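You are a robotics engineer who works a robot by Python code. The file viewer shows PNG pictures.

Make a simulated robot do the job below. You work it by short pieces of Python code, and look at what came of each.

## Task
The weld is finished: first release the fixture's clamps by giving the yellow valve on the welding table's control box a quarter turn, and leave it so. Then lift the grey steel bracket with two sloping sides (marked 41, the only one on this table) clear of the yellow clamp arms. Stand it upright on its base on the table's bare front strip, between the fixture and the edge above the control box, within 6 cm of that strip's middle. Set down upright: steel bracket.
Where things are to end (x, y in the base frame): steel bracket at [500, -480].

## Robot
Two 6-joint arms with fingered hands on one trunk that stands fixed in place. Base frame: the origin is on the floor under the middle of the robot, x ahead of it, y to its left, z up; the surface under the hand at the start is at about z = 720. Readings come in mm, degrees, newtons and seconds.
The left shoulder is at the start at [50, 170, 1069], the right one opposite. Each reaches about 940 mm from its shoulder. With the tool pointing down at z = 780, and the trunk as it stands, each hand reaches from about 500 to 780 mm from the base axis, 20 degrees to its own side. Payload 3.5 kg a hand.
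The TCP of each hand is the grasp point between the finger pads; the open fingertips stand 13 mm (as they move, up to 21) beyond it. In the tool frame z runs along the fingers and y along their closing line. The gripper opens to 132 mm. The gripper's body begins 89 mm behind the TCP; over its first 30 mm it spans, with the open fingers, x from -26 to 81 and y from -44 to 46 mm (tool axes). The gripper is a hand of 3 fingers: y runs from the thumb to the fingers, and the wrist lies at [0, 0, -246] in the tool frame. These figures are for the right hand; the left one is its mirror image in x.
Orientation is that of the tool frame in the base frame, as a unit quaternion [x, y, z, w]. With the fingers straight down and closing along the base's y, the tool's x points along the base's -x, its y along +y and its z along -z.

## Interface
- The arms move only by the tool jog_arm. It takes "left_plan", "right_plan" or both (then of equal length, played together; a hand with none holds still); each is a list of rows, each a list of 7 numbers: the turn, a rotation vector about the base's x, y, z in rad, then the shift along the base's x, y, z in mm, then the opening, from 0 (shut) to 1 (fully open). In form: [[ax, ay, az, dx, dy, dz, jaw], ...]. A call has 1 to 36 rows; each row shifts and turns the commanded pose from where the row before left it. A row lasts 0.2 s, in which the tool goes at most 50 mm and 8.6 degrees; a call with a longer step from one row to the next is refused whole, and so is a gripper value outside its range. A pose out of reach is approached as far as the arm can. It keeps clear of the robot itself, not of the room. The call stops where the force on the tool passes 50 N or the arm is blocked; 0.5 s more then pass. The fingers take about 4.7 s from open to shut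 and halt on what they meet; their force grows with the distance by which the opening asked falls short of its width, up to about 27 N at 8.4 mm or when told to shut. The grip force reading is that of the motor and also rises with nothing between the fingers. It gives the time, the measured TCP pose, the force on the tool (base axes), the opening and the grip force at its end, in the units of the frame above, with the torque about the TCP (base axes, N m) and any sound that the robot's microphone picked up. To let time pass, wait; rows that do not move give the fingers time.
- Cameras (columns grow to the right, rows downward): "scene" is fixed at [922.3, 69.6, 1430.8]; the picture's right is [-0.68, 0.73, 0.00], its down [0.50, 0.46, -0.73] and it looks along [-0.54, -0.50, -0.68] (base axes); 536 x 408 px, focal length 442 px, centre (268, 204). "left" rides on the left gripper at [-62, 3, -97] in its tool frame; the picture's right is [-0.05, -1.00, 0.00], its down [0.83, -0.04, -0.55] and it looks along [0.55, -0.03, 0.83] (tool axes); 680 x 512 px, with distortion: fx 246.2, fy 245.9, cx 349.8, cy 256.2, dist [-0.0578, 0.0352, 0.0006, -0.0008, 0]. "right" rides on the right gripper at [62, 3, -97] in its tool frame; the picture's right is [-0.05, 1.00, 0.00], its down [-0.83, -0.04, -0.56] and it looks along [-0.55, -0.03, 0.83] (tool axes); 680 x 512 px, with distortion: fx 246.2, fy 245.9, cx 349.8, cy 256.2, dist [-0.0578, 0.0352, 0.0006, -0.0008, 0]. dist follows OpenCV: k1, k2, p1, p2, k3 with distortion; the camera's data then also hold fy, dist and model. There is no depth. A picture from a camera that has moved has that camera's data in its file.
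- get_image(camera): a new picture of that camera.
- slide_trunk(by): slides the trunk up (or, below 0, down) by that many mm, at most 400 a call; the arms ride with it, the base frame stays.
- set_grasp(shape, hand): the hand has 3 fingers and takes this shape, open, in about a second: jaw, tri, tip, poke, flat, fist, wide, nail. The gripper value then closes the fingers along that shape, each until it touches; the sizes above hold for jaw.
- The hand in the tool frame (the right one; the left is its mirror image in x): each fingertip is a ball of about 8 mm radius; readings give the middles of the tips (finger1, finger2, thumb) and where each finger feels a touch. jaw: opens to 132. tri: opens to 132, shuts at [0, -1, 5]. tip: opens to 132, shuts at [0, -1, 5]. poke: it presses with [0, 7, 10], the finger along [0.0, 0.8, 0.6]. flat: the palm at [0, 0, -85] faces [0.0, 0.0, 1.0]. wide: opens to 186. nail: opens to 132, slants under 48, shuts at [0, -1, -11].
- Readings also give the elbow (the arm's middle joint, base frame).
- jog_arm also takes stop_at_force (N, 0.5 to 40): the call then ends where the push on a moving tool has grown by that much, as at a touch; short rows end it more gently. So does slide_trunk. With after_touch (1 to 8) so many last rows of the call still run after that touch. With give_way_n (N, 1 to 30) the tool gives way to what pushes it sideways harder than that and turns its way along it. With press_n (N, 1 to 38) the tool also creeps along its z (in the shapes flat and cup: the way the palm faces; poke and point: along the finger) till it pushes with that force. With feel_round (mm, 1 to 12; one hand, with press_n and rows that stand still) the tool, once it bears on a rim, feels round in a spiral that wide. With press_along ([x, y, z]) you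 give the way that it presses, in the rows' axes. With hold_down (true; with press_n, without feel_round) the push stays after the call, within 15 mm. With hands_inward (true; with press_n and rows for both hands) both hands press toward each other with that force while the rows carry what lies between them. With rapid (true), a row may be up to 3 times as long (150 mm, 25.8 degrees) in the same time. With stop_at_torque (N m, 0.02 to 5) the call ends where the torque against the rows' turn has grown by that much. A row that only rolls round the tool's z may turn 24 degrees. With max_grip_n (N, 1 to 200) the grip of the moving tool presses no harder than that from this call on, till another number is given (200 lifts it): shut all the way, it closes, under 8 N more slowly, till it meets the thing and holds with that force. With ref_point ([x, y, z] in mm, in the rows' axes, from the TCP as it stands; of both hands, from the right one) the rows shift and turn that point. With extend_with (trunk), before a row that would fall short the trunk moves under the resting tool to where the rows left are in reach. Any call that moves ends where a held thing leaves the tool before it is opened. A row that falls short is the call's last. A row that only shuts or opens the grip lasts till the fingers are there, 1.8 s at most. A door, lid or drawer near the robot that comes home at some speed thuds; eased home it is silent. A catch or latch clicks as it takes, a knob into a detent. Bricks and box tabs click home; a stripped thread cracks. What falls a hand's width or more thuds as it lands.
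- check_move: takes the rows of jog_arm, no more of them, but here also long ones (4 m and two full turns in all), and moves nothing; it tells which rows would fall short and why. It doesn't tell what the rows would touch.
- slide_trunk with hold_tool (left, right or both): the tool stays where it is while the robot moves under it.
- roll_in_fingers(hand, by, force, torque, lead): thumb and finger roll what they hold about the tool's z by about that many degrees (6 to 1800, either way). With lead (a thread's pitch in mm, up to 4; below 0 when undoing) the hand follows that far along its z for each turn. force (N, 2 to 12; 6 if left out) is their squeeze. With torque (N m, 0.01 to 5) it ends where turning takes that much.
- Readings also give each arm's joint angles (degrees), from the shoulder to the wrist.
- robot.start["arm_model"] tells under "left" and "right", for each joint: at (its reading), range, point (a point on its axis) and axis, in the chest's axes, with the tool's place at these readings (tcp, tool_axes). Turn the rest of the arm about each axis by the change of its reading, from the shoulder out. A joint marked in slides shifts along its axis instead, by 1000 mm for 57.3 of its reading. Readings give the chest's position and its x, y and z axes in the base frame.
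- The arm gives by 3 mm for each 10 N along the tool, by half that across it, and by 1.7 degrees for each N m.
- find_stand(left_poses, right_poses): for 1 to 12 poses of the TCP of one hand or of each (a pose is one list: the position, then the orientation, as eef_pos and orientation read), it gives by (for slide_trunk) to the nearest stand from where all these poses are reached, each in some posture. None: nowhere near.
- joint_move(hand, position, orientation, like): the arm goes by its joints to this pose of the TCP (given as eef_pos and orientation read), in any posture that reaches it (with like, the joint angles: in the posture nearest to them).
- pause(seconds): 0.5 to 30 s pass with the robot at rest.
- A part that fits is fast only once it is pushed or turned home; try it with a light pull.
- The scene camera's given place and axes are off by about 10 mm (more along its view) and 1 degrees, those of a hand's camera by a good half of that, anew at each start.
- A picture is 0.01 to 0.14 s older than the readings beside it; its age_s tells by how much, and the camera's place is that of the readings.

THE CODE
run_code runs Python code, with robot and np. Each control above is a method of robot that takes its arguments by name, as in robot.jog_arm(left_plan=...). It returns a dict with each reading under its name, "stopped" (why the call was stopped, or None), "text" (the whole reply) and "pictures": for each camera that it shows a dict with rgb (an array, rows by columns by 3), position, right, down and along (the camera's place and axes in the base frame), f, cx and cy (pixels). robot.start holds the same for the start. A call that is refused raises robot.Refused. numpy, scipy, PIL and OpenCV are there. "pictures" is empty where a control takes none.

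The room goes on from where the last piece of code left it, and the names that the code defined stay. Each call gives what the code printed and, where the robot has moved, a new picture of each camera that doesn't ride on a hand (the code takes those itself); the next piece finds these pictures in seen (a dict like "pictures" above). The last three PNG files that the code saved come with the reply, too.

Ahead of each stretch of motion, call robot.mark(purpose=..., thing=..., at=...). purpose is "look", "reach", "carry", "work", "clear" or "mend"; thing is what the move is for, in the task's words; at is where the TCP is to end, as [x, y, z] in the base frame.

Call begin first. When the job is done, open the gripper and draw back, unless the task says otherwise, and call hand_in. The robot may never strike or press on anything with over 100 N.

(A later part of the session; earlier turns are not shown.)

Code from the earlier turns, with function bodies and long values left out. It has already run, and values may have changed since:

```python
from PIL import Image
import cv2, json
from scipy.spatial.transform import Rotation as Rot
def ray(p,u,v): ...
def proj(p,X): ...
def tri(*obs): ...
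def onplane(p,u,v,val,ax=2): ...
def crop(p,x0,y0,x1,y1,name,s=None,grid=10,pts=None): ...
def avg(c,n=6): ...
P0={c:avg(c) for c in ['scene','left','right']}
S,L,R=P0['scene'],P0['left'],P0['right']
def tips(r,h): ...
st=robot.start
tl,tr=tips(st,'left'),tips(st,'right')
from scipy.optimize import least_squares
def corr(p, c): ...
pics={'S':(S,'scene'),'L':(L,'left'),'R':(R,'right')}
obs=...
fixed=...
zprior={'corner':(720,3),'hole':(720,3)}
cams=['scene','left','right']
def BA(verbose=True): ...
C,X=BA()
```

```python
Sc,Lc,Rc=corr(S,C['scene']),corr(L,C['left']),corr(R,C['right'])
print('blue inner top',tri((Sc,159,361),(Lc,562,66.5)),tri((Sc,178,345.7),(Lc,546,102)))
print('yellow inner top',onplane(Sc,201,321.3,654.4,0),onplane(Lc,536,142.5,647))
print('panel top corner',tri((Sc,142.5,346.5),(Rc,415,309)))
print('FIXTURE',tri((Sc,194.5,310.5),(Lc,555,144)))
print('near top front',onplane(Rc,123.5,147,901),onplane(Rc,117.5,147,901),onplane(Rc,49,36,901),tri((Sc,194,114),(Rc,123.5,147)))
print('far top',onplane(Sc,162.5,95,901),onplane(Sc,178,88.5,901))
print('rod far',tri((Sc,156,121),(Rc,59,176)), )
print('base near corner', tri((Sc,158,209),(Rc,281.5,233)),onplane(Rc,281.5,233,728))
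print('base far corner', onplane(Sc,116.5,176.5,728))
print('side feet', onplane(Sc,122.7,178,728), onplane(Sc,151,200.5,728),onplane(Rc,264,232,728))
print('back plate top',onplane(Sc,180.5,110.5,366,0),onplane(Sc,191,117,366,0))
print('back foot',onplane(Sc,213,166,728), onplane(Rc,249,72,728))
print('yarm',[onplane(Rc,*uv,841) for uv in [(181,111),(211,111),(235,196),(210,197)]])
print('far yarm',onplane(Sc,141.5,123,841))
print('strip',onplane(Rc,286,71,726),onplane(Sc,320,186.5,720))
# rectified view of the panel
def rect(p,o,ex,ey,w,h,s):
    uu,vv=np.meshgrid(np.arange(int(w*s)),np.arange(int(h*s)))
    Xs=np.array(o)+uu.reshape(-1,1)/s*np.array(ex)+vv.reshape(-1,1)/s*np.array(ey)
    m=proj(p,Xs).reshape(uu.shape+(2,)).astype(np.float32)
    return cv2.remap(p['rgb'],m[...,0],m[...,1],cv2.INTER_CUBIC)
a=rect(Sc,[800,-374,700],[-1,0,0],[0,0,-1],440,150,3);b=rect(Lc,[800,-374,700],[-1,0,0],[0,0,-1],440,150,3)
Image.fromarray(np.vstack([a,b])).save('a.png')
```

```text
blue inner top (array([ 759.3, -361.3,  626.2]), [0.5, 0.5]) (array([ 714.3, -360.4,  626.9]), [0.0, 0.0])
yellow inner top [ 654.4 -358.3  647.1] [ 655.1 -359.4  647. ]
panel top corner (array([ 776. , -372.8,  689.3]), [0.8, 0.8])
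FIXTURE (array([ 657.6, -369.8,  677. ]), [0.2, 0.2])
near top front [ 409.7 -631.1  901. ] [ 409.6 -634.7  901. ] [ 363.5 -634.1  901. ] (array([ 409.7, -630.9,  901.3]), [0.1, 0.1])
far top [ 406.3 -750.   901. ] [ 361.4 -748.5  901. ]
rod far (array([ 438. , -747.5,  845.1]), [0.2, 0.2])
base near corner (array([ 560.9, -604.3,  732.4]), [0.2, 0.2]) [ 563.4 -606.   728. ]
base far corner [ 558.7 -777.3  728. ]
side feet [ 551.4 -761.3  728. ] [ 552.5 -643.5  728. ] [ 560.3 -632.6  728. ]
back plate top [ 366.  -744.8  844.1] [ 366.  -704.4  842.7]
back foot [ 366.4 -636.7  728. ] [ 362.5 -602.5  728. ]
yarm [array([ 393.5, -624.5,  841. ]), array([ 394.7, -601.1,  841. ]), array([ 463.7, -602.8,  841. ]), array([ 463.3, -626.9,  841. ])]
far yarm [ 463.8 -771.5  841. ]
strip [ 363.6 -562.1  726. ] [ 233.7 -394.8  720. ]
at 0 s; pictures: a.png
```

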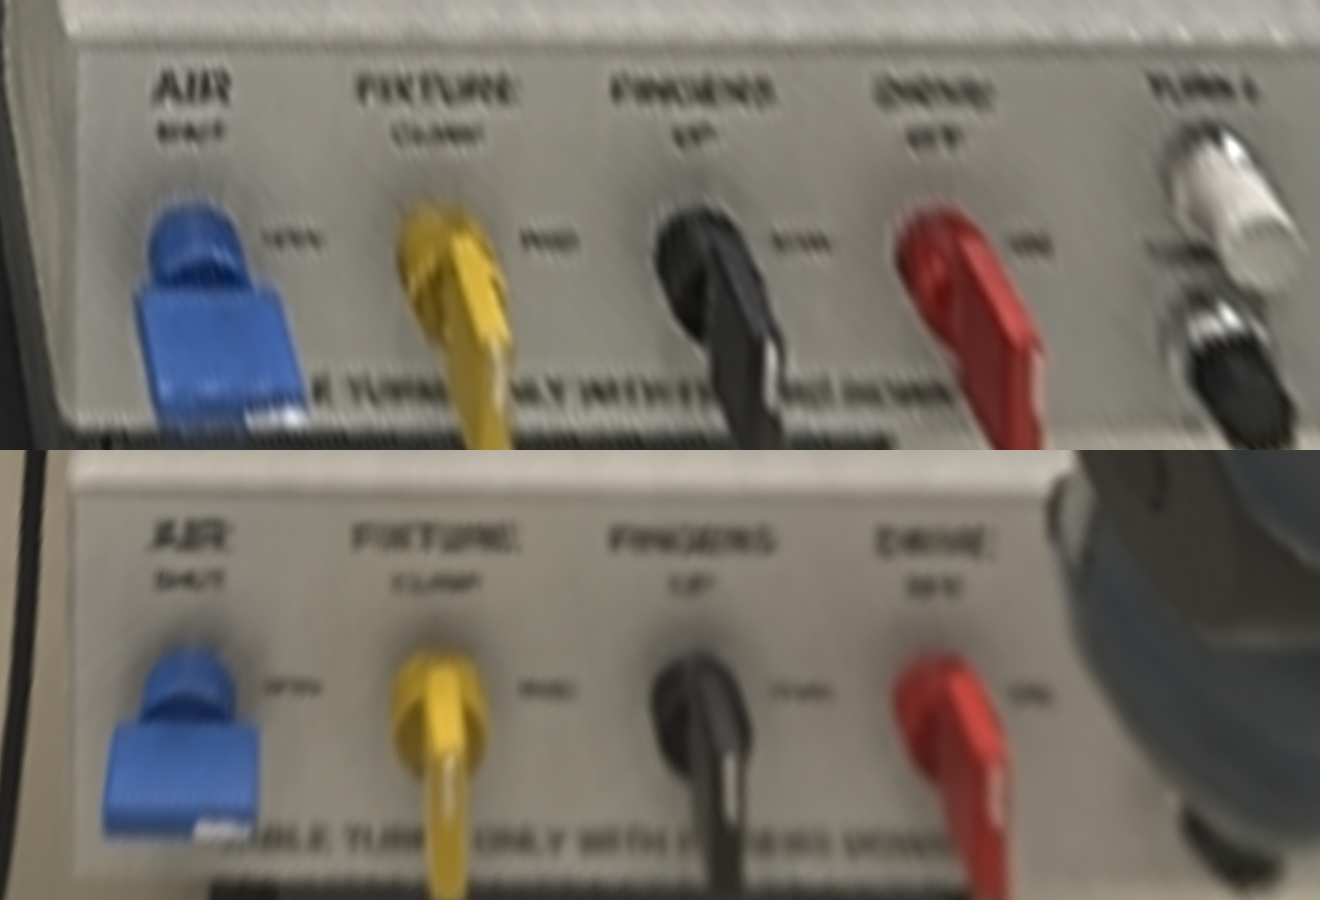

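```python
AM=robot.start['arm_model']
def fk(h,q,chest):
    m=AM[h];Rm=np.eye(3);t=np.zeros(3)
    for i in range(7):
        ax=np.array(m['axis'][i]);d=q[i]-m['at'][i]
        if np.linalg.norm(ax)<.5: continue
        if m['slides'][i]: Ri=np.eye(3);ti=ax*d*1000/57.3
        else:
            Ri=Rot.from_rotvec(ax*np.radians(d)).as_matrix();pt=np.array(m['point'][i]);ti=pt-Ri@pt
        t=Rm@ti+t;Rm=Rm@Ri
    return Rm@np.array(m['tcp'])+t+chest, Rot.from_matrix(Rm@np.array(m['tool_axes']).T)
def ik(h,p,Rt,chest,q0):
    def f(q):
        a,b=fk(h,q,chest);return np.r_[a-p,300*(b*Rt.inv()).as_rotvec(),1e-3*(q-np.array(q0))]
    return least_squares(f,np.array(q0,float)).x
def frame(y,z):
    y=np.array(y,float);z=np.array(z,float);return Rot.from_matrix(np.stack([np.cross(y,z),y,z],1))
Ra=frame([1,0,0],[0,-1,0]);Rb=frame([-1,0,0],[0,-1,0]);T=Rot.from_rotvec([0,-np.pi/2,0])
R0=Rot.from_quat(st['left_orientation'])
for Rt in (Ra,Rb):
    print(robot.find_stand(left_poses=[[654.4,-346,623]+list(Rt.as_quat()),[654.4,-346,623]+list((T*Rt).as_quat()),[654.4,-280,623]+list(Rt.as_quat())])['text'])
    dz=-270;ch=np.array(st['chest position'])+[0,0,dz];q=st['left_joint angles'];p0=np.array(st['left_eef_pos'])+[0,0,dz]
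    rv=(Rt*R0.inv()).as_rotvec()
    for s in np.linspace(0,1,7):
        q=ik('left',p0+(np.array([654.4,-290,623])-p0)*s,Rot.from_rotvec(rv*s)*R0,ch,q);print(q.round(1))
    for s in np.linspace(0,1,3):
        q=ik('left',np.array([654.4,-346,623]),Rot.from_rotvec([0,-np.pi/2*s,0])*Rt,ch,q);print(' turn',q.round(1))
print('right hold',ik('right',np.array(st['right_eef_pos']),Rot.from_quat(st['right_orientation']),ch,st['right_joint angles']).round(1))
for yy in ([1,0,0],[-1,0,0]):
  for p in ([438,-690,840],[438,-690,990],[480,-480,835]):
    print(yy,p,ik('right',np.array(p),frame(yy,[0,0,-1]),np.array(st['chest position']),st['right_joint angles']).round(1))
```

```text
by: None
[-1.910e+01  1.065e+02  0.000e+00  1.280e+01 -1.000e-01 -1.065e+02
  1.089e+02]
[-19.4 105.    0.   10.    8.3 -91.   98.8]
[-18.8 101.1  -0.    7.9  19.9 -75.4  84.4]
[-18.   94.7  -0.    6.9  36.8 -62.3  63.1]
[-17.5  87.1  -0.    7.5  59.5 -56.3  34.7]
[-17.9  80.   -0.   10.   81.1 -60.4   6. ]
[-19.4  74.7  -0.   14.   95.3 -71.3 -16.2]
 turn [-24.   75.1  -0.   15.2  96.5 -66.9 -16.2]
 turn [-24.   75.1  -0.   15.2  96.5 -66.9 -61.2]
 turn [ -24.    75.1   -0.    15.2   96.5  -66.9 -106.2]
by: None
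[-1.910e+01  1.065e+02  0.000e+00  1.280e+01 -1.000e-01 -1.065e+02
  1.089e+02]
[ -16.9  103.2   -0.    14.7   15.8 -108.9  122.8]
[ -14.9   98.9    0.    15.7   32.1 -107.3  136.1]
[ -13.8   93.7    0.    15.9   47.9 -102.   147.6]
[-13.9  87.7   0.   15.5  63.  -93.7 156.4]
[-15.6  81.2   0.   14.7  78.2 -83.2 162. ]
[-19.4  74.7   0.   14.   95.3 -71.3 163.8]
 turn [-24.   75.1   0.   15.2  96.5 -66.9 163.8]
 turn [-24.   75.1   0.   15.2  96.5 -66.9 118.8]
 turn [-24.   75.1   0.   15.2  96.5 -66.9  73.8]
right hold [  39.1  128.2    0.    13.6    0.  -128.2 -129.1]
[1, 0, 0] [438, -690, 840] [ 53.2  91.5  -0.   13.1   0.  -91.6 -53.2]
[1, 0, 0] [438, -690, 990] [  53.2  104.5    0.    14.3    0.  -104.5  -53.2]
[1, 0, 0] [480, -480, 835] [ 35.7  91.3   0.    6.3   0.  -91.4 -35.7]
[-1, 0, 0] [438, -690, 840] [  53.2   91.5   -0.    13.1    0.   -91.6 -233.2]
[-1, 0, 0] [438, -690, 990] [  53.2  104.5    0.    14.3    0.  -104.5 -233.2]
[-1, 0, 0] [480, -480, 835] [  35.7   91.3   -0.     6.3    0.   -91.4 -215.7]
at 0 s; pictures: scene
```

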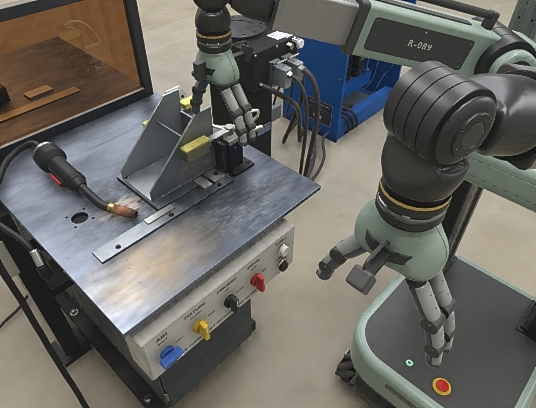

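```python
np.set_printoptions(suppress=True,linewidth=160)
def pose(p,Rt): return [float(v) for v in p]+[float(v) for v in Rt.as_quat()]
V=[654.4,-346,623]
for nm,Rt in (('a',Ra),('b',Rb)):
    for h in ('left','right'):
        for tilt in (0,10,20):
            Rx=Rot.from_rotvec([np.radians(tilt),0,0])*Rt
            r=robot.find_stand(**{h+'_poses':[pose(V,Rx),pose(V,T*Rx)]})
            print(nm,h,tilt,Rx.apply([0,0,1]).round(2),r['text'])
rv=(Ra*R0.inv()).as_rotvec()
print(robot.check_move(left_plan=[list(rv)+list(np.array(V)-st['left_eef_pos'])+[1]])['text'])
```

```text
a left 0 [ 0. -1.  0.] by: None
a left 10 [ 0.   -0.98 -0.17] by: None
a left 20 [ 0.   -0.94 -0.34] by: None
a right 0 [ 0. -1.  0.] by: -300.0
a right 10 [ 0.   -0.98 -0.17] by: -200.0
a right 20 [ 0.   -0.94 -0.34] by: -400.0
b left 0 [ 0. -1.  0.] by: None
b left 10 [ 0.   -0.98 -0.17] by: None
b left 20 [ 0.   -0.94 -0.34] by: None
b right 0 [ 0. -1.  0.] by: -300.0
b right 10 [ 0.   -0.98 -0.17] by: -200.0
b right 20 [ 0.   -0.94 -0.34] by: -400.0
left hand would fall short: row 1 (row 1: joint 3 at its end (1 is at the shoulder); short by 72.0 mm and 18.0 degrees; the last pose is in reach with the trunk moved by -250.0 mm; with extend_with the robot looks for a place from which the rows are in reach)
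left fingertips at the last pose, as now bent (base frame): [[728.0, -348.0, 636.0], [728.0, -348.0, 612.0], [579.0, -347.0, 624.0]]
at 0 s; pictures: scene
```

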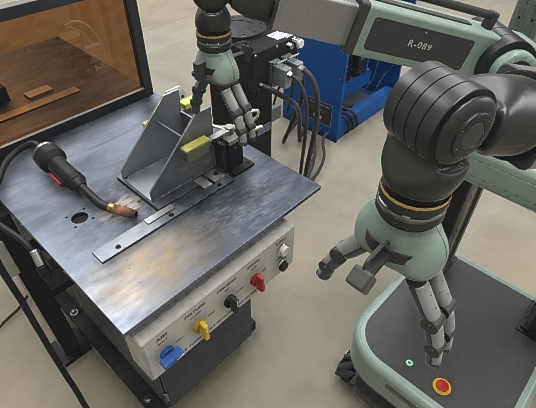

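```python
R0r=Rot.from_quat(st['right_orientation']);p0=np.array(st['right_eef_pos']);ch0=np.array(st['chest position'])
dz=-170
Rg=frame([1,0,0],[0,0,-1])
for nm,Rt in (('a',Ra),('b',Rb)):
    print(nm)
    q=st['right_joint angles'];rv=(Rt*R0r.inv()).as_rotvec()
    for s in np.linspace(0,1,9):
        p=p0+(np.array([654.4,-295,623-dz])-p0)*s;Rs=Rot.from_rotvec(rv*s)*R0r
        q=ik('right',p,Rs,ch0,q);print(q.round(1),p.round(),(p+Rs.apply([0,0,-246])).round())
    for s in np.linspace(0,1,3):
        q=ik('right',np.array([654.4,-346,623]),Rot.from_rotvec([0,-np.pi/2*s,0])*Rt,ch0+[0,0,dz],q);print(' turn',q.round(1))
    Re=T*Rt;rv=(Rg*Re.inv()).as_rotvec();pa=np.array([654.4,-295,623-dz])
    for s in np.linspace(0,1,6):
        p=pa+(np.array([438,-690,960])-pa)*s;Rs=Rot.from_rotvec(rv*s)*Re
        q=ik('right',p,Rs,ch0,q);print('  back',q.round(1),p.round(),(p+Rs.apply([0,0,-246])).round())
```

```text
a
[  39.1  104.8    0.     6.5    0.  -104.8 -129.1] [ 450. -496.  959.] [ 450. -496. 1205.]
[  33.6  103.1    0.     3.6   -3.3  -91.4 -115.3] [ 476. -471.  938.] [ 442. -431. 1178.]
[ 26.2  99.5   0.    1.3 -11.2 -77.8 -98.4] [ 501. -446.  917.] [ 441. -364. 1141.]
[ 17.4  93.5   0.    0.  -25.1 -66.6 -76. ] [ 527. -421.  896.] [ 450. -296. 1094.]
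[  8.2  86.1   0.    0.3 -43.8 -62.  -48.4] [ 552. -396.  876.] [ 470. -232. 1040.]
[  0.2  78.9   0.    2.3 -61.5 -66.1 -22. ] [ 578. -370.  855.] [ 501. -172.  980.]
[ -5.8  72.9   0.    5.7 -73.5 -76.   -1.6] [ 603. -345.  834.] [ 543. -121.  916.]
[ -9.5  68.7   0.    9.9 -80.8 -88.   13.2] [ 629. -320.  814.] [595. -80. 853.]
[ -11.4   65.9    0.    14.6  -85.2 -100.4   24.5] [ 654. -295.  793.] [654. -49. 793.]
 turn [ -6.7  65.6   0.   14.2 -87.2 -96.1  24.5]
 turn [ -6.7  65.6   0.   14.2 -87.2 -96.1  69.5]
 turn [ -6.7  65.6   0.   14.2 -87.2 -96.1 114.5]
  back [ -11.4   65.9    0.    14.6  -85.2 -100.4  114.5] [ 654. -295.  793.] [654. -49. 793.]
  back [ -3.2  70.9   0.    7.  -78.1 -76.7  94.2] [ 611. -374.  826.] [ 560. -142.  891.]
  back [ 11.6  80.4   0.    2.  -57.  -56.5  57. ] [ 568. -453.  860.] [ 489. -261.  992.]
  back [ 30.   92.    0.    2.2 -21.1 -58.9   4.5] [ 525. -532.  893.] [ 446. -399. 1085.]
  back [ 44.6  99.5   0.    7.   -2.5 -80.2 -30.6] [ 481. -611.  927.] [ 431. -546. 1158.]
  back [  53.2  102.     0.    13.9    0.  -102.   -53.2] [ 438. -690.  960.] [ 438. -690. 1206.]
b
[  39.1  104.8    0.     6.5    0.  -104.8 -129.1] [ 450. -496.  959.] [ 450. -496. 1205.]
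[  29.5  101.7    0.     6.9  -12.3 -103.8 -131. ] [ 476. -471.  938.] [ 510. -431. 1178.]
[  20.7   97.6    0.     7.5  -24.1 -103.3 -132.7] [ 501. -446.  917.] [ 561. -364. 1141.]
[  12.8   92.6    0.     8.5  -35.2 -103.2 -134.7] [ 527. -421.  896.] [ 603. -296. 1094.]
[   5.9   87.2    0.     9.7  -45.7 -103.3 -137.3] [ 552. -396.  876.] [ 634. -232. 1040.]
[   0.1   81.6    0.    10.9  -55.9 -103.4 -140.6] [ 578. -370.  855.] [ 654. -172.  980.]
[  -4.6   76.1    0.    12.3  -65.7 -103.2 -144.9] [ 603. -345.  834.] [ 663. -121.  916.]
[  -8.5   70.8    0.    13.5  -75.5 -102.2 -149.9] [ 629. -320.  814.] [663. -80. 853.]
[ -11.4   65.9    0.    14.6  -85.2 -100.4 -155.5] [ 654. -295.  793.] [654. -49. 793.]
 turn [  -6.7   65.6    0.    14.2  -87.2  -96.1 -155.5]
 turn [  -6.7   65.6    0.    14.2  -87.2  -96.1 -110.5]
 turn [ -6.7  65.6   0.   14.2 -87.2 -96.1 -65.5]
  back [ -11.4   65.9    0.    14.6  -85.2 -100.4  -65.5] [ 654. -295.  793.] [654. -49. 793.]
  back [ -2.7  73.9   0.   12.5 -70.8 -99.6 -57.9] [ 611. -374.  826.] [ 662. -142.  891.]
  back [  8.6  82.8   0.   10.8 -55.6 -97.4 -54.3] [ 568. -453.  860.] [ 646. -261.  992.]
  back [ 22.4  91.6  -0.   10.2 -38.6 -96.3 -54. ] [ 525. -532.  893.] [ 603. -399. 1085.]
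  back [ 37.9  98.4  -0.   11.3 -19.7 -97.9 -54.7] [ 481. -611.  927.] [ 532. -546. 1158.]
  back [  53.2  102.     0.    13.9    0.  -102.   -53.2] [ 438. -690.  960.] [ 438. -690. 1206.]
at 0 s; pictures: none, as the robot has not moved
```

```python
from math import comb
def bez(Pts,s):
    n=len(Pts)-1;return sum(comb(n,i)*s**i*(1-s)**(n-i)*np.array(Pts[i],float) for i in range(n+1))
def ease(t,a=.25):
    v=1/(1-a)
    return v*t*t/(2*a) if t<a else (1-v*(1-t)**2/(2*a) if t>1-a else v*(t-a/2))
def rows_from(poses,p0,R0_,jaws):
    rows=[];jaws=np.broadcast_to(jaws,len(poses))
    for (p,Rr),j in zip(poses,jaws):
        rows.append([float(v) for v in np.r_[(Rr*R0_.inv()).as_rotvec(),p-p0,j]]);p0,R0_=p,Rr
    a=np.array(rows);print('max step',np.degrees(np.linalg.norm(a[:,:3],axis=1)).max().round(1),np.linalg.norm(a[:,3:6],axis=1).max().round(1))
    return rows
def cur(r): return np.array(r['right_eef_pos']),Rot.from_quat(r['right_orientation'])
def show(r): print('\n'.join(l for l in r['text'].split('\n') if not l.startswith('left_') and not l.startswith('chest axes')))
leftpts=np.array([[632,-115,1000],[632,-110,1040],[632,-80,1100],[632,-90,1250],[632,50,1000],[632,-31,1090]])
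dz=-160
pre=np.array([654.4,-295,623-dz]);w0=p0+R0r.apply([0,0,-246]);w1=pre+Rb.apply([0,0,-246])
rv=(Rb*R0r.inv()).as_rotvec();N=22;poses=[];q=st['right_joint angles']
for i in range(1,N+1):
    s=ease(i/N);Rs=Rot.from_rotvec(rv*bez([0,.45,.9,1],s))*R0r
    w=bez([w0,[600,-330,1130],[654,-250,800],w1],s);p=w+Rs.apply([0,0,246]);poses.append((p,Rs))
    q=ik('right',p,Rs,ch0,q);print(p.round(),w.round(),q.round(),np.linalg.norm(leftpts-w,axis=1).min().round(),(p+Rs.apply([0,-80,10])).round())
rows=rows_from(poses,p0,R0r,np.clip(1-np.arange(1,N+1)*.04,.3,1))
print(robot.check_move(right_plan=rows)['text'])
```

```text
[ 450. -495.  957.] [ 453. -493. 1203.] [  39.  105.   -0.    7.   -1. -105. -129.] 444.0 [ 451. -576.  948.]
[ 451. -494.  954.] [ 460. -485. 1199.] [  37.  104.    0.    6.   -3. -105. -130.] 434.0 [ 454. -574.  946.]
[ 453. -493.  947.] [ 472. -472. 1192.] [  36.  103.    0.    6.   -7. -104. -132.] 418.0 [ 459. -573.  944.]
[ 455. -491.  938.] [ 488. -454. 1179.] [  33.  102.    0.    6.  -12. -103. -134.] 398.0 [ 466. -571.  939.]
[ 459. -492.  927.] [ 507. -432. 1161.] [  30.  100.    0.    7.  -18. -102. -136.] 366.0 [ 477. -570.  933.]
[ 466. -493.  913.] [ 528. -406. 1135.] [  26.   97.    0.    7.  -26. -101. -139.] 328.0 [ 491. -568.  925.]
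[ 474. -495.  900.] [ 548. -381. 1106.] [  23.   94.    0.    7.  -33.  -99. -141.] 292.0 [ 508. -566.  915.]
[ 486. -496.  887.] [ 565. -357. 1074.] [  20.   91.    0.    7.  -40.  -97. -143.] 258.0 [ 528. -562.  905.]
[ 499. -495.  875.] [ 581. -333. 1041.] [  17.   87.    0.    8.  -47.  -95. -144.] 228.0 [ 549. -555.  894.]
[ 515. -492.  862.] [ 596. -309. 1007.] [  14.   84.    0.    8.  -53.  -94. -145.] 198.0 [ 571. -546.  882.]
[ 532. -485.  850.] [ 608. -286.  972.] [  12.   80.    0.    9.  -59.  -93. -146.] 174.0 [ 594. -533.  870.]
[ 551. -475.  838.] [ 619. -261.  938.] [   9.   77.    0.   10.  -64.  -93. -147.] 159.0 [ 617. -517.  856.]
[ 569. -461.  826.] [ 629. -237.  906.] [   6.   74.    0.   11.  -69.  -92. -148.] 154.0 [ 640. -497.  842.]
[ 588. -444.  814.] [ 636. -211.  876.] [   4.   72.    0.   11.  -74.  -93. -149.] 157.0 [ 661. -473.  828.]
[ 605. -423.  804.] [ 643. -184.  849.] [   1.   70.    0.   12.  -77.  -93. -150.] 167.0 [ 681. -447.  814.]
[ 621. -398.  795.] [ 648. -155.  825.] [  -2.   68.    0.   13.  -80.  -95. -151.] 180.0 [ 698. -418.  802.]
[ 634. -370.  788.] [ 651. -126.  806.] [  -4.   66.    0.   14.  -83.  -96. -152.] 195.0 [ 713. -386.  793.]
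[ 643. -345.  784.] [653. -99. 794.] [  -7.   66.   -0.   14.  -84.  -97. -153.] 207.0 [ 722. -358.  787.]
[ 649. -324.  783.] [654. -78. 788.] [  -9.   65.   -0.   14.  -85.  -99. -154.] 217.0 [ 729. -336.  784.]
[ 652. -308.  782.] [654. -62. 785.] [ -10.   65.   -0.   15.  -85.  -99. -154.] 223.0 [ 732. -319.  783.]
[ 654. -298.  783.] [654. -52. 783.] [ -11.   65.   -0.   15.  -85. -100. -155.] 227.0 [ 734. -308.  783.]
[ 654. -295.  783.] [654. -49. 783.] [ -11.   65.   -0.   15.  -85. -100. -155.] 228.0 [ 734. -305.  783.]
max step 9.4 31.3
every row is in reach
right fingertips at the last pose, as now bent (base frame): [[579.0, -300.0, 797.0], [579.0, -300.0, 773.0], [728.0, -299.0, 785.0]]
at 0 s; pictures: scene
```

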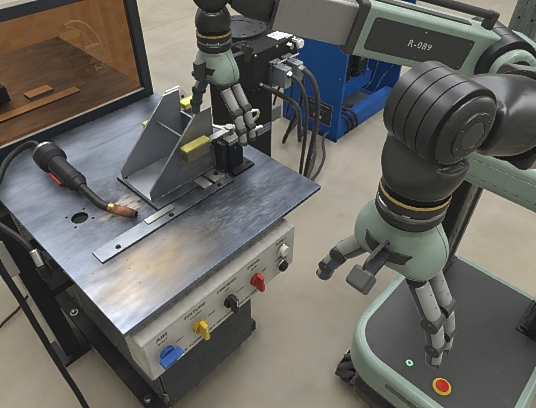

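```python
N=25;poses=[]
for i in range(1,N+1):
    s=ease(i/N);Rs=Rot.from_rotvec(rv*bez([0,.42,.87,1],s))*R0r
    w=bez([w0,[600,-330,1130],[654,-270,795],w1],s);poses.append((w+Rs.apply([0,0,246]),Rs))
rows=rows_from(poses,p0,R0r,np.clip(1-np.arange(1,N+1)*.04,.3,1))
robot.mark(purpose='reach',thing='yellow valve',at=[654,-346,623])
r=robot.jog_arm(right_plan=rows);show(r)
if r['stopped'] is None and np.linalg.norm(cur(r)[0]-pre)<8:
    r=robot.slide_trunk(by=float(623-r['right_eef_pos'][2]));show(r)
R1=avg('right');S1=avg('scene');r1=r
vp=[[654.4,-342,646],[654.4,-342,601],[654.4,-342,623.5]]
crop(R1,0,0,680,512,'a.png',grid=50,pts=proj(corr(R1,C['right']),vp))
```

```text
max step 8.0 28.3
time_s: 6.0
right_eef_pos: [654.7, -295.6, 783.9]
right_orientation: [0.502, -0.5, 0.498, 0.499]
right_wrist_force: [-0.3, 0.6, 0.2]
right_ft_torque: [-0.02, -0.02, 0.0]
right_width: 40.3
right_grip_force: 0.0
right_shape: jaw
right_fingertips: [[12.8, 27.9, 5.1], [-11.9, 28.9, 6.0], [-0.1, -29.2, 4.1]]
right_joint angles: [-11.4, 65.3, 0.0, 14.8, -85.0, -100.3, -155.0]
right_elbow: [565.2, -66.1, 825.1]
right joints allow a turn about the tool's z of: [320.0, -10.0]
trunk travel left (down, up): [-554.0, 156.0]
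chest position: [-0.1, -0.8, 1067.9]
time_s: 8.5
right_eef_pos: [654.3, -294.0, 623.0]
right_orientation: [0.501, -0.5, 0.499, 0.499]
right_wrist_force: [0.8, -0.2, 0.6]
right_ft_torque: [0.0, 0.01, 0.03]
right_width: 40.3
right_grip_force: 0.1
right_shape: jaw
right_fingertips: [[12.8, 27.9, 5.1], [-11.9, 28.9, 6.0], [-0.1, -29.2, 4.1]]
right_joint angles: [-11.5, 65.4, 0.0, 14.8, -85.0, -100.3, -155.0]
right_elbow: [565.3, -64.9, 670.4]
trunk travel left (down, up): [-393.0, 317.0]
chest position: [-0.1, 1.1, 907.1]
a.png scale 2 origin 0 0
at 8 s; pictures: scene, a.png
```

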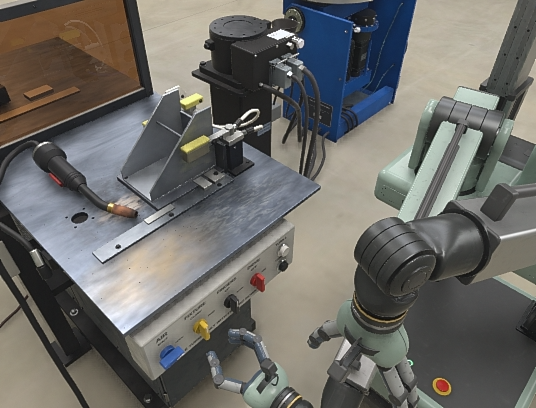

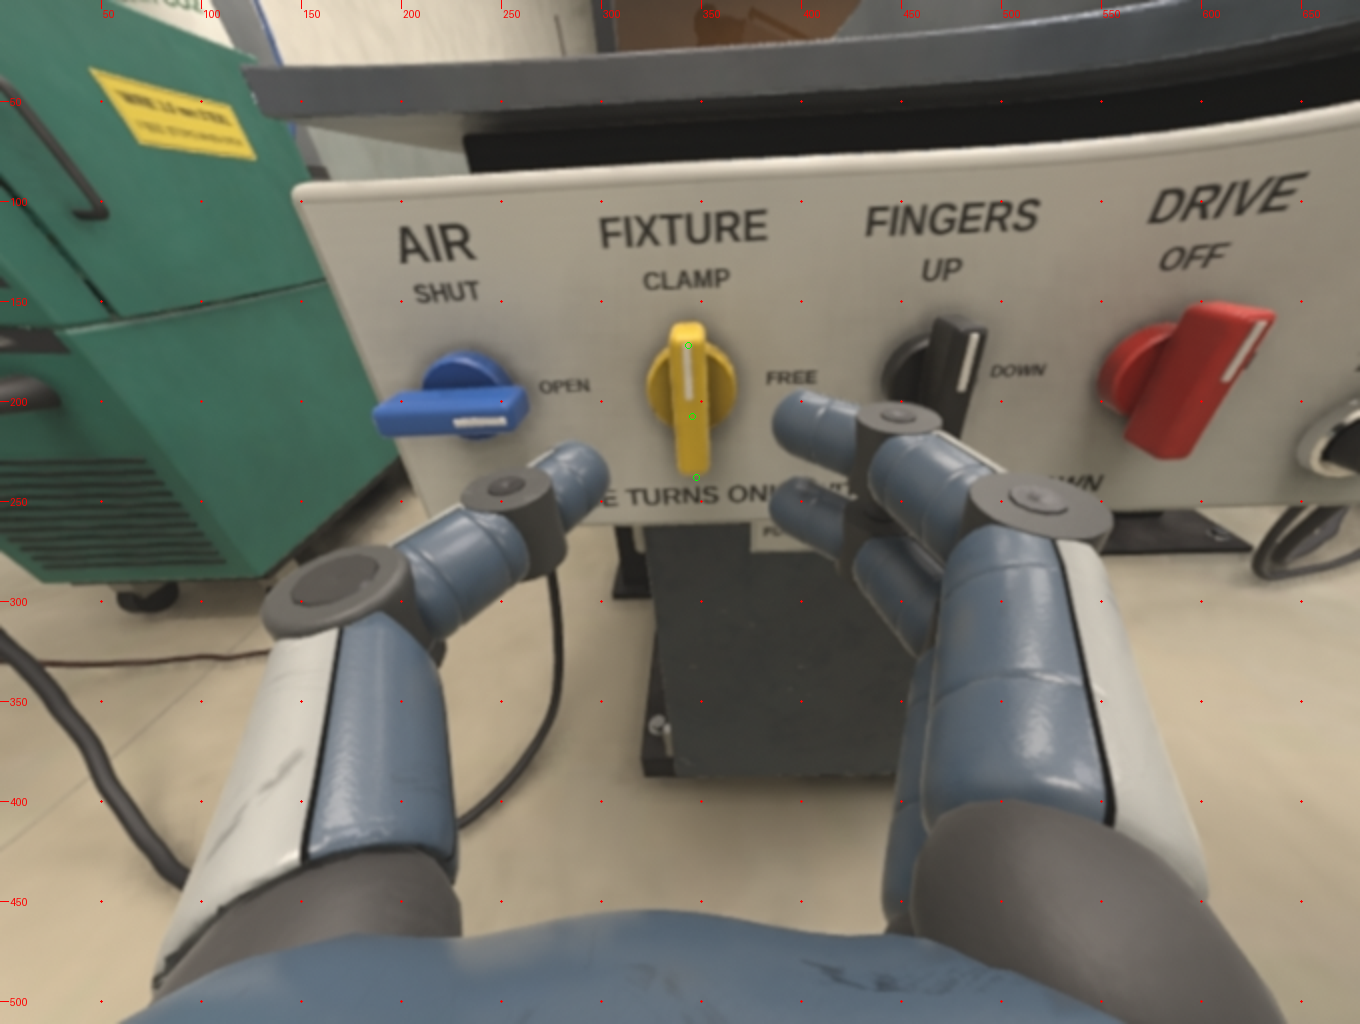

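```python
t1=tips(r1,'right')
crop(R1,175,130,445,280,'a.png',pts=proj(corr(R1,C['right']),np.vstack([t1,X['bl1'],X['bl2'],X['ytop'],X['ybot']])))
crop(S1,150,290,290,400,'b.png',pts=proj(Sc,t1))
crop(S1,105,70,275,220,'c.png')
```

```text
a.png scale 5 origin 175 130
b.png scale 10 origin 150 290
c.png scale 7 origin 105 70
at 8 s; pictures: a.png, b.png, c.png
```

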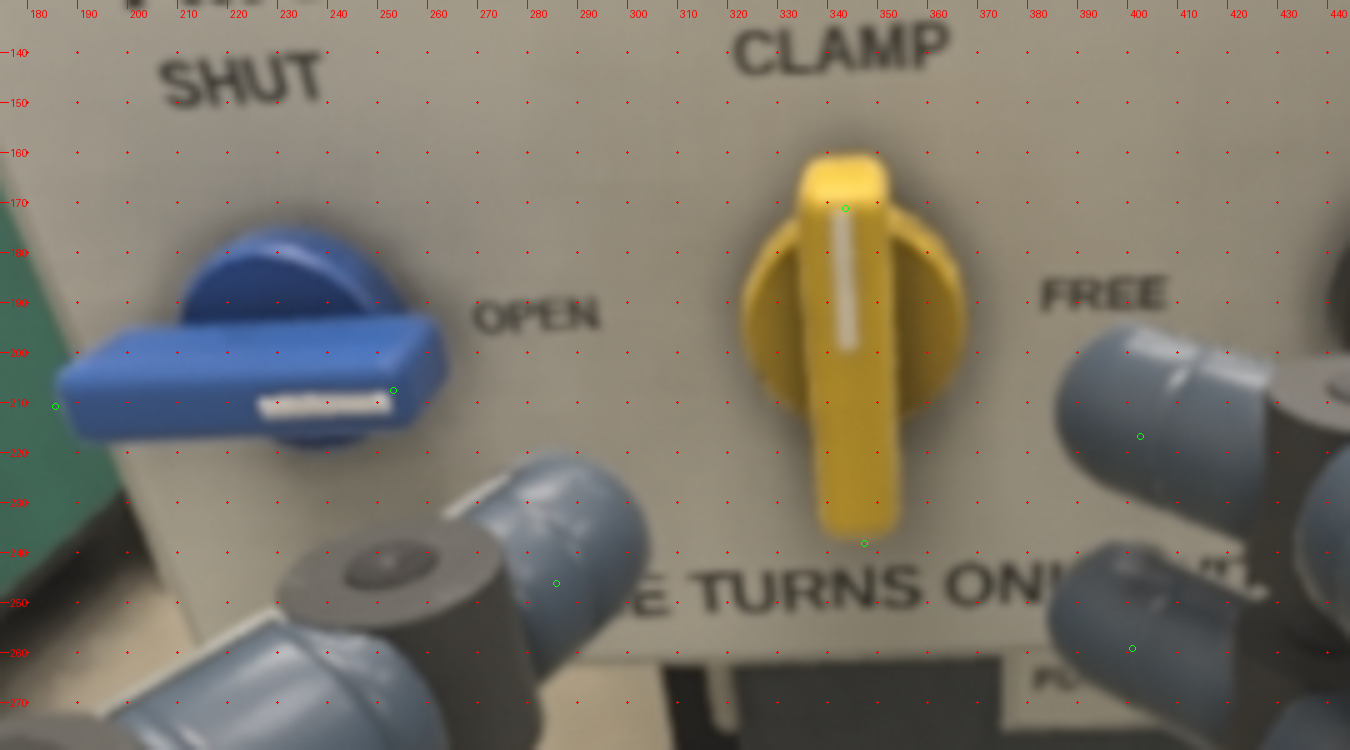

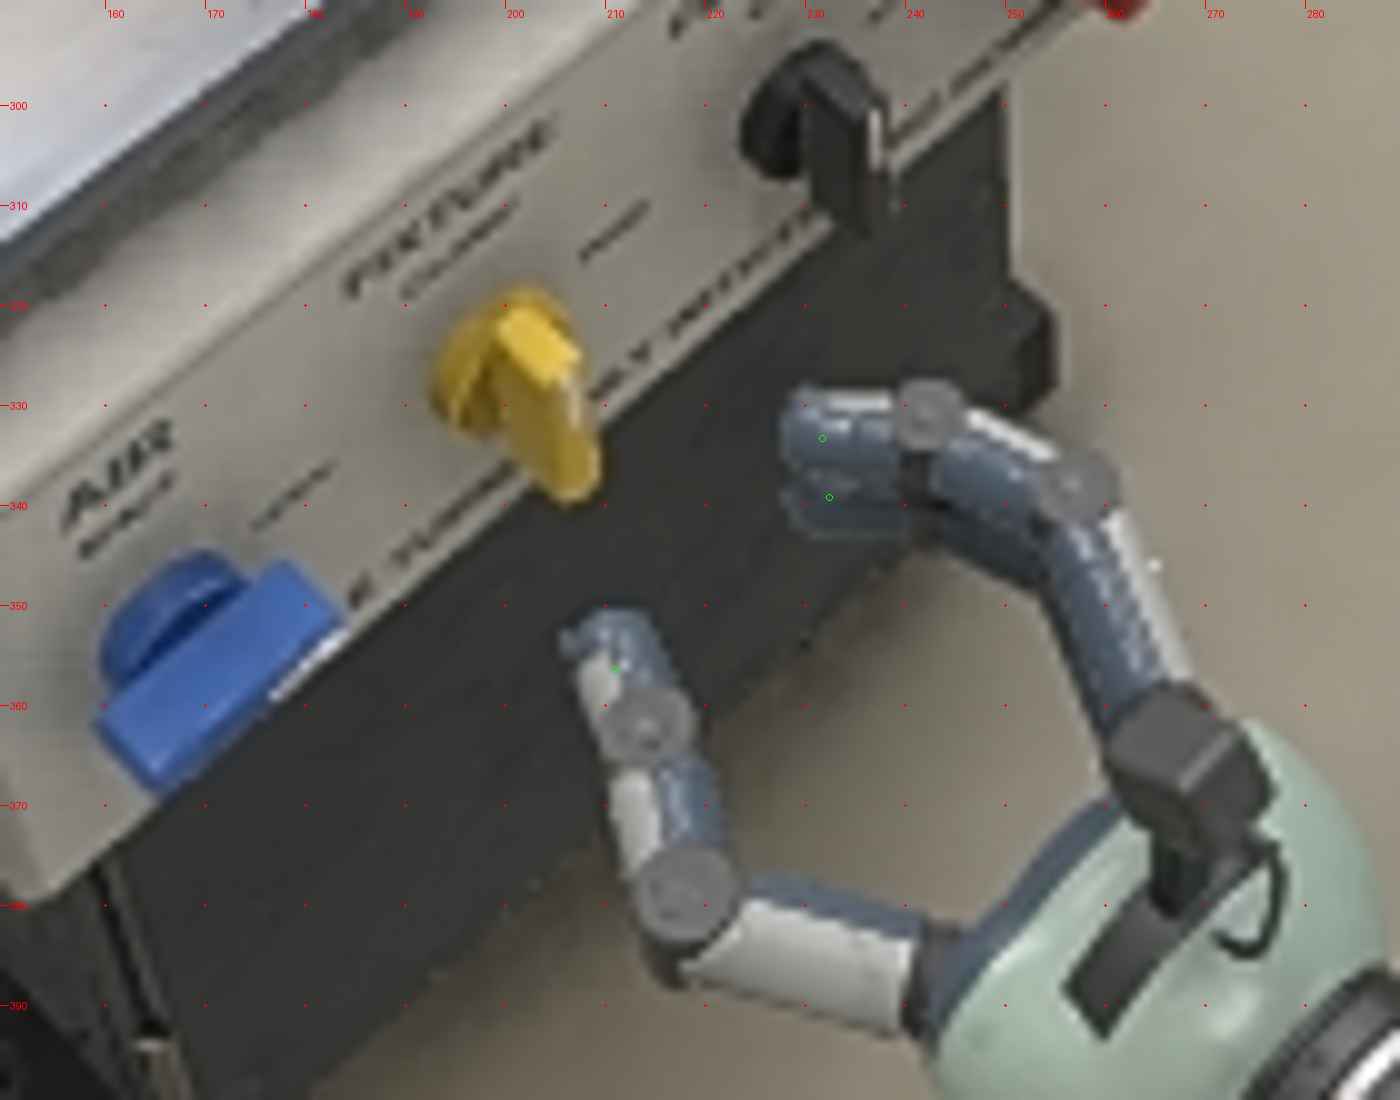

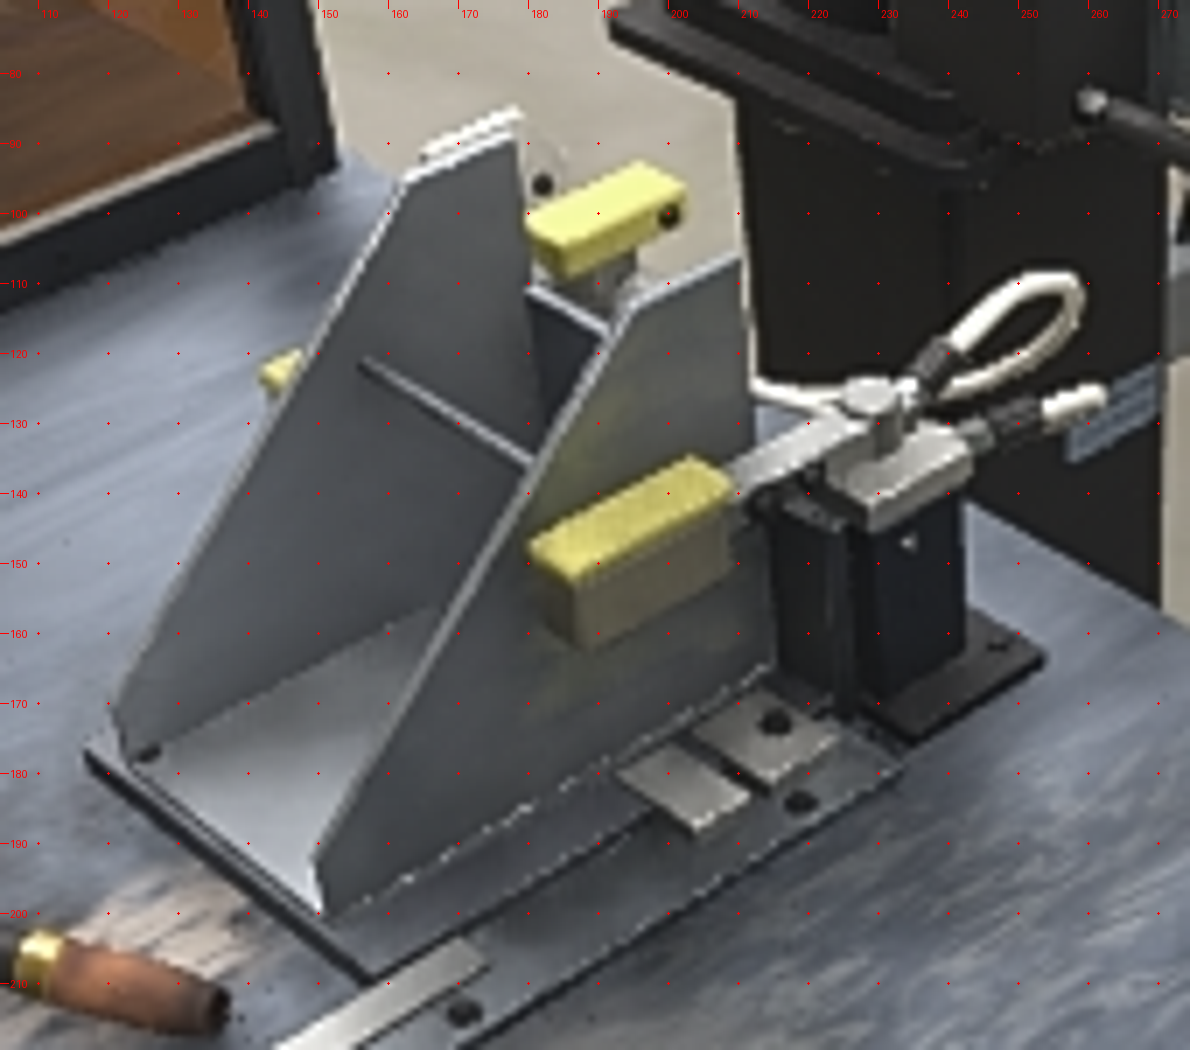

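```python
pics['R1']=(R1,'right')
obs['ytop']['R1']=(343.2,170);obs['ybot']['R1']=(346.5,237.5)
obs['bl1']['R1']=(185.5,206.5);obs['bl2']['R1']=(254,204);obs['corner']['R1']=(120,33.5)
obs['rtop']['R1']=(632,158);obs['ktop']['R1']=(487,164)
obs['FIX']={'S':(194.5,310.5),'L':(555,144),'R1':(341.5,114)}
obs['FREE']={'S':(211,312.7),'L':(525.3,162),'R1':(395.5,188.3)}
fixed+=[('R1',t1[0],(402.5,211.5),4),('R1',t1[1],(399,253.5),4),('R1',t1[2],(287,238),4),('S',t1[0],(231.3,332.7),1),('S',t1[2],(211.2,354.5),1.5)]
C,X=BA()
Sc,Lc,Rc,R1c=corr(S,C['scene']),corr(L,C['left']),corr(R,C['right']),corr(R1,C['right'])
print()
for y in (-360,-364,-368): print('hub',onplane(R1c,345.6,193.5,y,1),onplane(R1c,323,194.5,y,1))
print('blade sides',onplane(R1c,335.5,200,-342,1),onplane(R1c,353.8,200,-342,1),'inner top',onplane(R1c,343.3,160.5,X['ytop'][2]))
```

```text
scene [-0.05  0.21 -0.42  0.26  6.73  4.5 ]
left [ 0.3   0.6  -0.15  1.86 -2.32 -4.42]
right [ 0.15 -0.12 -0.61  2.19  4.75 -1.22]
corner [ 791.3 -397.8  720.3] [1.2 1.3 1.1] {'S': [0.2, 0.3], 'R': [-0.4, 0.0], 'R1': [0.0, -0.0]}
b1 [ 685.6 -575.2  730. ] [1.6 1.6 1.9] {'S': [0.2, 0.1], 'R': [-0.1, 0.1]}
b2 [ 550.2 -572.1  729.4] [1.2 1.3 1.6] {'S': [-0.0, -0.0], 'R': [-0.0, 0.0], 'L': [-0.0, 0.0]}
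b3 [ 405.3 -572.   730. ] [1.1 1.4 2. ] {'S': [-0.0, 0.0], 'R': [0.1, -0.1], 'L': [0.2, -0.1]}
b4 [ 390.7 -600.1  740.7] [1.1 1.5 2.1] {'S': [0.2, 0.1], 'R': [-0.0, -0.0], 'L': [0.1, -0.0]}
hole [ 693.9 -721.4  719.9] [1.9 2.  1.9] {'S': [0.3, 0.3], 'R': [-0.2, 0.2]}
ytop [ 654.8 -342.   646.3] [0.8 1.5 1. ] {'S': [-0.1, -0.5], 'L': [-0.7, -0.6], 'R': [-0.3, 0.6], 'R1': [0.2, -0.0]}
rtop [ 488.9 -342.3  646.4] [1.  1.4 1. ] {'S': [0.3, -0.1], 'L': [-2.1, 0.1], 'R': [0.3, -0.3], 'R1': [-0.3, -0.2]}
ktop [ 569.7 -342.7  646.8] [0.9 1.3 1. ] {'S': [-0.1, -0.3], 'L': [-0.1, -0.8], 'R': [-0.1, 0.1], 'R1': [0.1, 0.0]}
bl1 [ 758.6 -341.   628.4] [1.1 1.4 1.2] {'S': [0.1, 0.2], 'L': [1.2, 0.5], 'R': [0.4, 0.0], 'R1': [-0.1, 0.2]}
bl2 [ 713.5 -341.8  627.6] [1.  1.4 1.2] {'S': [0.2, -0.8], 'L': [0.2, -0.2], 'R': [0.2, -0.2], 'R1': [-0.1, 0.2]}
blk [ 445.2 -579.8  733.5] [1.1 1.4 2.1] {'S': [-0.1, 1.0], 'R': [0.1, -0.2], 'L': [0.3, 0.2]}
stripc [ 731.  -563.8  728.3] [1.7 1.7 2. ] {'S': [-0.3, -0.2], 'R': [0.3, -0.2]}
estop [203.9  48.8 260.8] [24.1  3.  39.4] {'S': [-0.1, 0.1], 'L': [-0.1, 0.2]}
led [213.8 -48.9 273.2] [31.   4.5 51.1] {'S': [-0.0, 0.0], 'L': [-0.0, 0.0]}
topback [ 364.8 -630.1  901.9] [1.3 3.  3.1] {'S': [-0.0, -0.0], 'R': [0.0, -0.0]}
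yarm [ 464.6 -602.8  842. ] [1.3 1.7 2.6] {'S': [-0.7, -0.3], 'R': [0.2, -0.2]}
ybot [ 655.  -341.1  601. ] [0.9 2.  1.6] {'S': [-0.2, 0.4], 'L': [-0.0, -0.4], 'R1': [0.3, -0.1]}
FIX [ 655.6 -372.9  673.9] [0.9 1.6 1. ] {'S': [-0.1, -0.8], 'L': [-0.3, 1.0], 'R1': [-0.5, 0.1]}
FREE [ 618.3 -371.9  623.9] [0.9 1.9 1.2] {'S': [0.0, -0.1], 'L': [-0.1, -0.1], 'R1': [-0.0, 0.0]}
S [-0.1  1.4] S [-0.3  0.3] S [-0.4  0.7] S [ 0.1 -0.4] S [ 0.1 -0.7] L [ 1.2 -0.3] L [2.  0.2] L [1.4 0.3] R [ 4.8 -0.5] R [ 0.5 -1. ] R [1.1 0.1] R1 [0.4 3.1] R1 [2.  3.8] R1 [-1.   5.7] S [0.4 0.7] S [-0.2  1.9] 
hub [ 654.9 -360.   625.5] [ 670.8 -360.   625.5]
hub [ 655.1 -364.   624.1] [ 671.3 -364.   624. ]
hub [ 655.3 -368.   622.7] [ 671.9 -368.   622.6]
blade sides [ 660.8 -342.   627.9] [ 649.3 -342.   627.4] inner top [ 655.5 -366.8  646.3]
at 8 s; pictures: none, as the robot has not moved
```

```python
def line(r,pt,Rt,N,jaw,a=.25):
    p,Rr=cur(r);pt=np.array(pt,float);rv=(Rt*Rr.inv()).as_rotvec()
    return rows_from([(p+(pt-p)*ease(i/N,a),Rot.from_rotvec(rv*ease(i/N,a))*Rr) for i in range(1,N+1)],p,Rr,jaw)
V=np.array([655,-346.5,623.6])
robot.mark(purpose='reach',thing='yellow valve',at=V.tolist())
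r=robot.jog_arm(right_plan=line(r,V,Rb,6,[.3,.3,.28,.25,.22,.2]));show(r)
if r['stopped'] is None and np.linalg.norm(r['right_wrist_force'])<5:
    r=robot.jog_arm(right_plan=[[0,0,0,0,0,0,0]]*2);show(r)
R2=avg('right',3);crop(R2,0,0,680,512,'a.png',grid=50)
```

```text
max step 0.0 11.7
time_s: 10.2
right_eef_pos: [654.7, -347.2, 624.9]
right_orientation: [0.498, -0.501, 0.502, 0.5]
right_wrist_force: [0.3, 0.0, 0.4]
right_ft_torque: [-0.02, -0.02, 0.03]
right_width: 25.5
right_grip_force: 0.0
right_shape: jaw
right_fingertips: [[11.9, 21.0, 5.8], [-11.8, 21.1, 6.1], [-0.1, -22.0, 3.9]]
right_joint angles: [-6.5, 65.0, 0.0, 14.4, -87.3, -96.1, -154.7]
right_elbow: [564.9, -109.3, 665.0]
right joints allow a turn about the tool's z of: [320.0, -10.0]
trunk travel left (down, up): [-393.0, 317.0]
chest position: [-0.1, 1.0, 907.1]
time_s: 11.6
right_eef_pos: [654.6, -346.8, 625.1]
right_orientation: [-0.498, 0.501, -0.5, -0.5]
right_wrist_force: [-1.0, 2.0, 0.0]
right_mean force: [-0.91, 1.05, 0.21]
right_ft_torque: [0.02, 0.02, -0.1]
right_width: 8.4
right_grip_force: 26.9
right_shape: jaw
right_fingertips: [[11.7, 13.6, 6.2], [-12.8, 15.0, 5.8], [-1.0, -13.3, 3.6]]
right_touch: [[7.3, 12.5, 15.3], [-6.7, 14.8, 14.9], [-1.5, -16.5, 14.2]]
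right_joint angles: [-6.6, 65.0, 0.0, 14.4, -87.2, -96.2, -154.7]
right_elbow: [564.7, -109.6, 666.0]
right joints allow a turn about the tool's z of: [320.0, -10.0]
trunk travel left (down, up): [-393.0, 317.0]
chest position: [-0.2, 1.1, 907.1]
a.png scale 2 origin 0 0
at 12 s; pictures: scene, a.png
```

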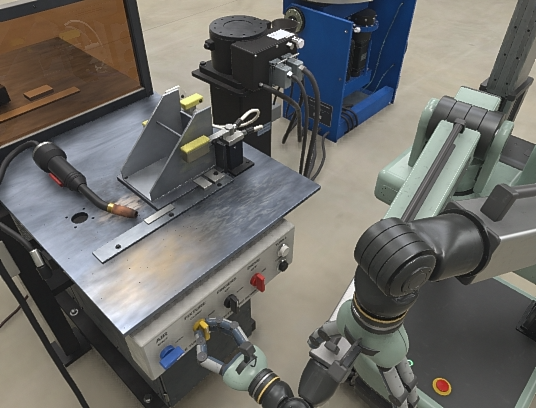

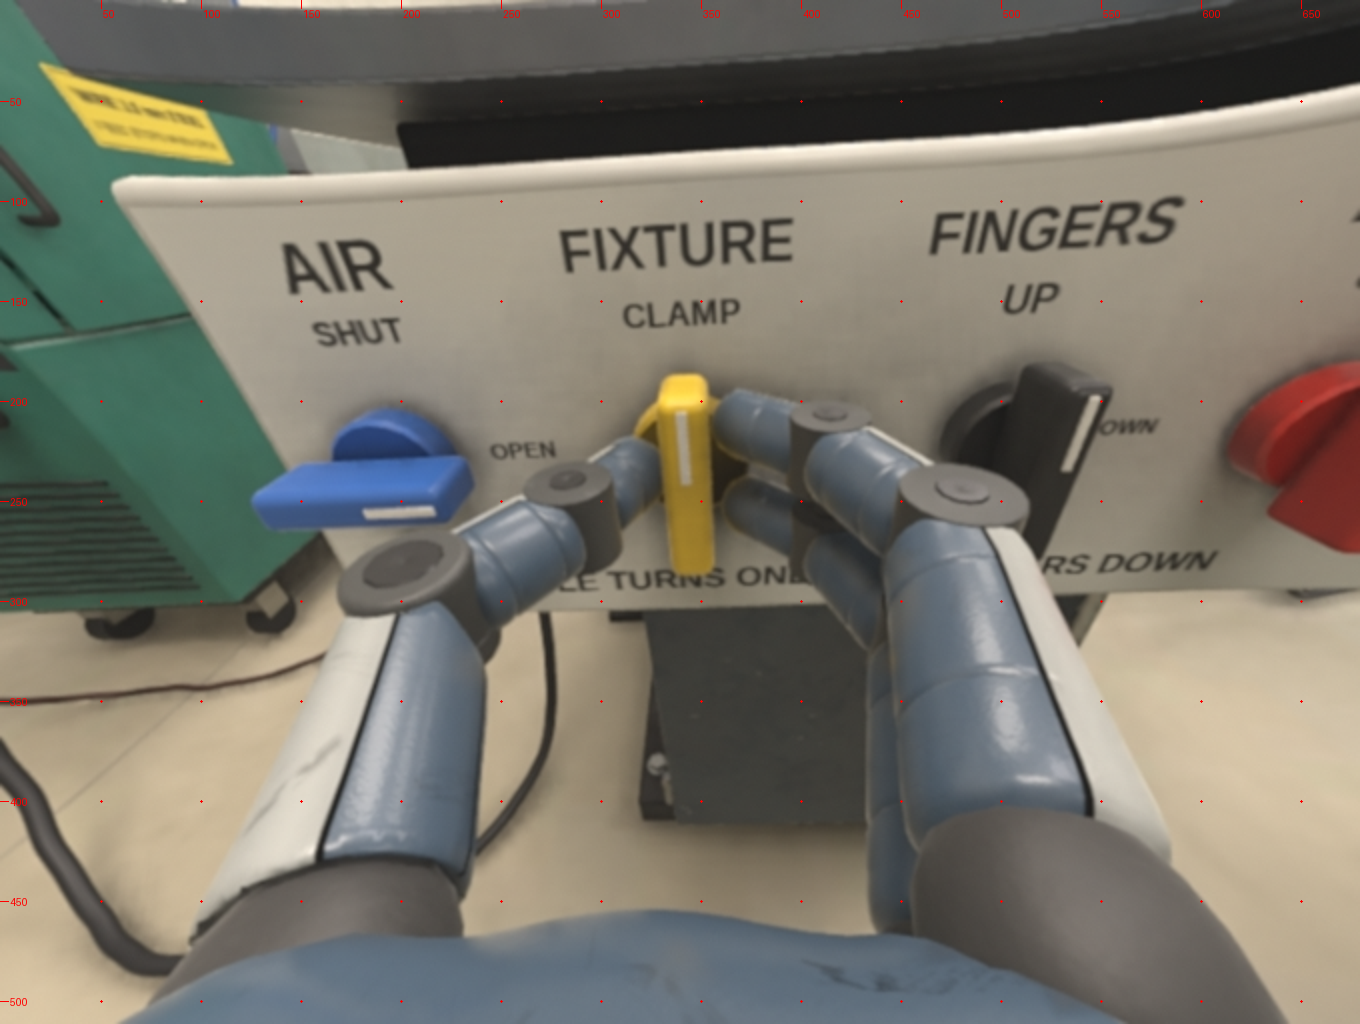

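```python
robot.mark(purpose='work',thing='yellow valve',at=V.tolist())
N=15
d=np.diff([ease(i/N,.2) for i in range(N+1)])
rows=[[0,float(-np.pi/2*x),0,0,float(0.6*x),float(-0.8*x),0] for x in d]
r=robot.jog_arm(right_plan=rows,stop_at_torque=0.9);show(r)
R3=avg('right',3);crop(R3,0,0,680,512,'a.png',grid=50)
S3=avg('scene');crop(S3,105,70,275,220,'c.png')
```

```text
time_s: 14.9
right_eef_pos: [652.1, -345.7, 622.2]
right_orientation: [0.002, 0.708, -0.706, -0.004]
right_wrist_force: [-3.3, 2.6, 0.9]
right_ft_torque: [0.18, 0.03, -0.01]
right_width: 8.5
right_grip_force: 27.6
right_shape: jaw
right_fingertips: [[11.7, 13.6, 6.2], [-12.4, 16.1, 6.0], [-1.0, -13.3, 3.6]]
right_touch: [[6.9, 12.7, 15.1], [-6.5, 15.3, 14.6], [-1.5, -16.0, 14.4]]
right_joint angles: [-6.6, 65.0, 0.0, 14.4, -86.8, -96.3, -64.8]
right_elbow: [565.7, -111.2, 664.3]
right joints allow a turn about the tool's z of: [230.0, -100.0]
trunk travel left (down, up): [-393.0, 317.0]
chest position: [-0.1, 1.0, 907.0]
heard: click
a.png scale 2 origin 0 0
c.png scale 7 origin 105 70
at 15 s; pictures: scene, a.png, c.png
```

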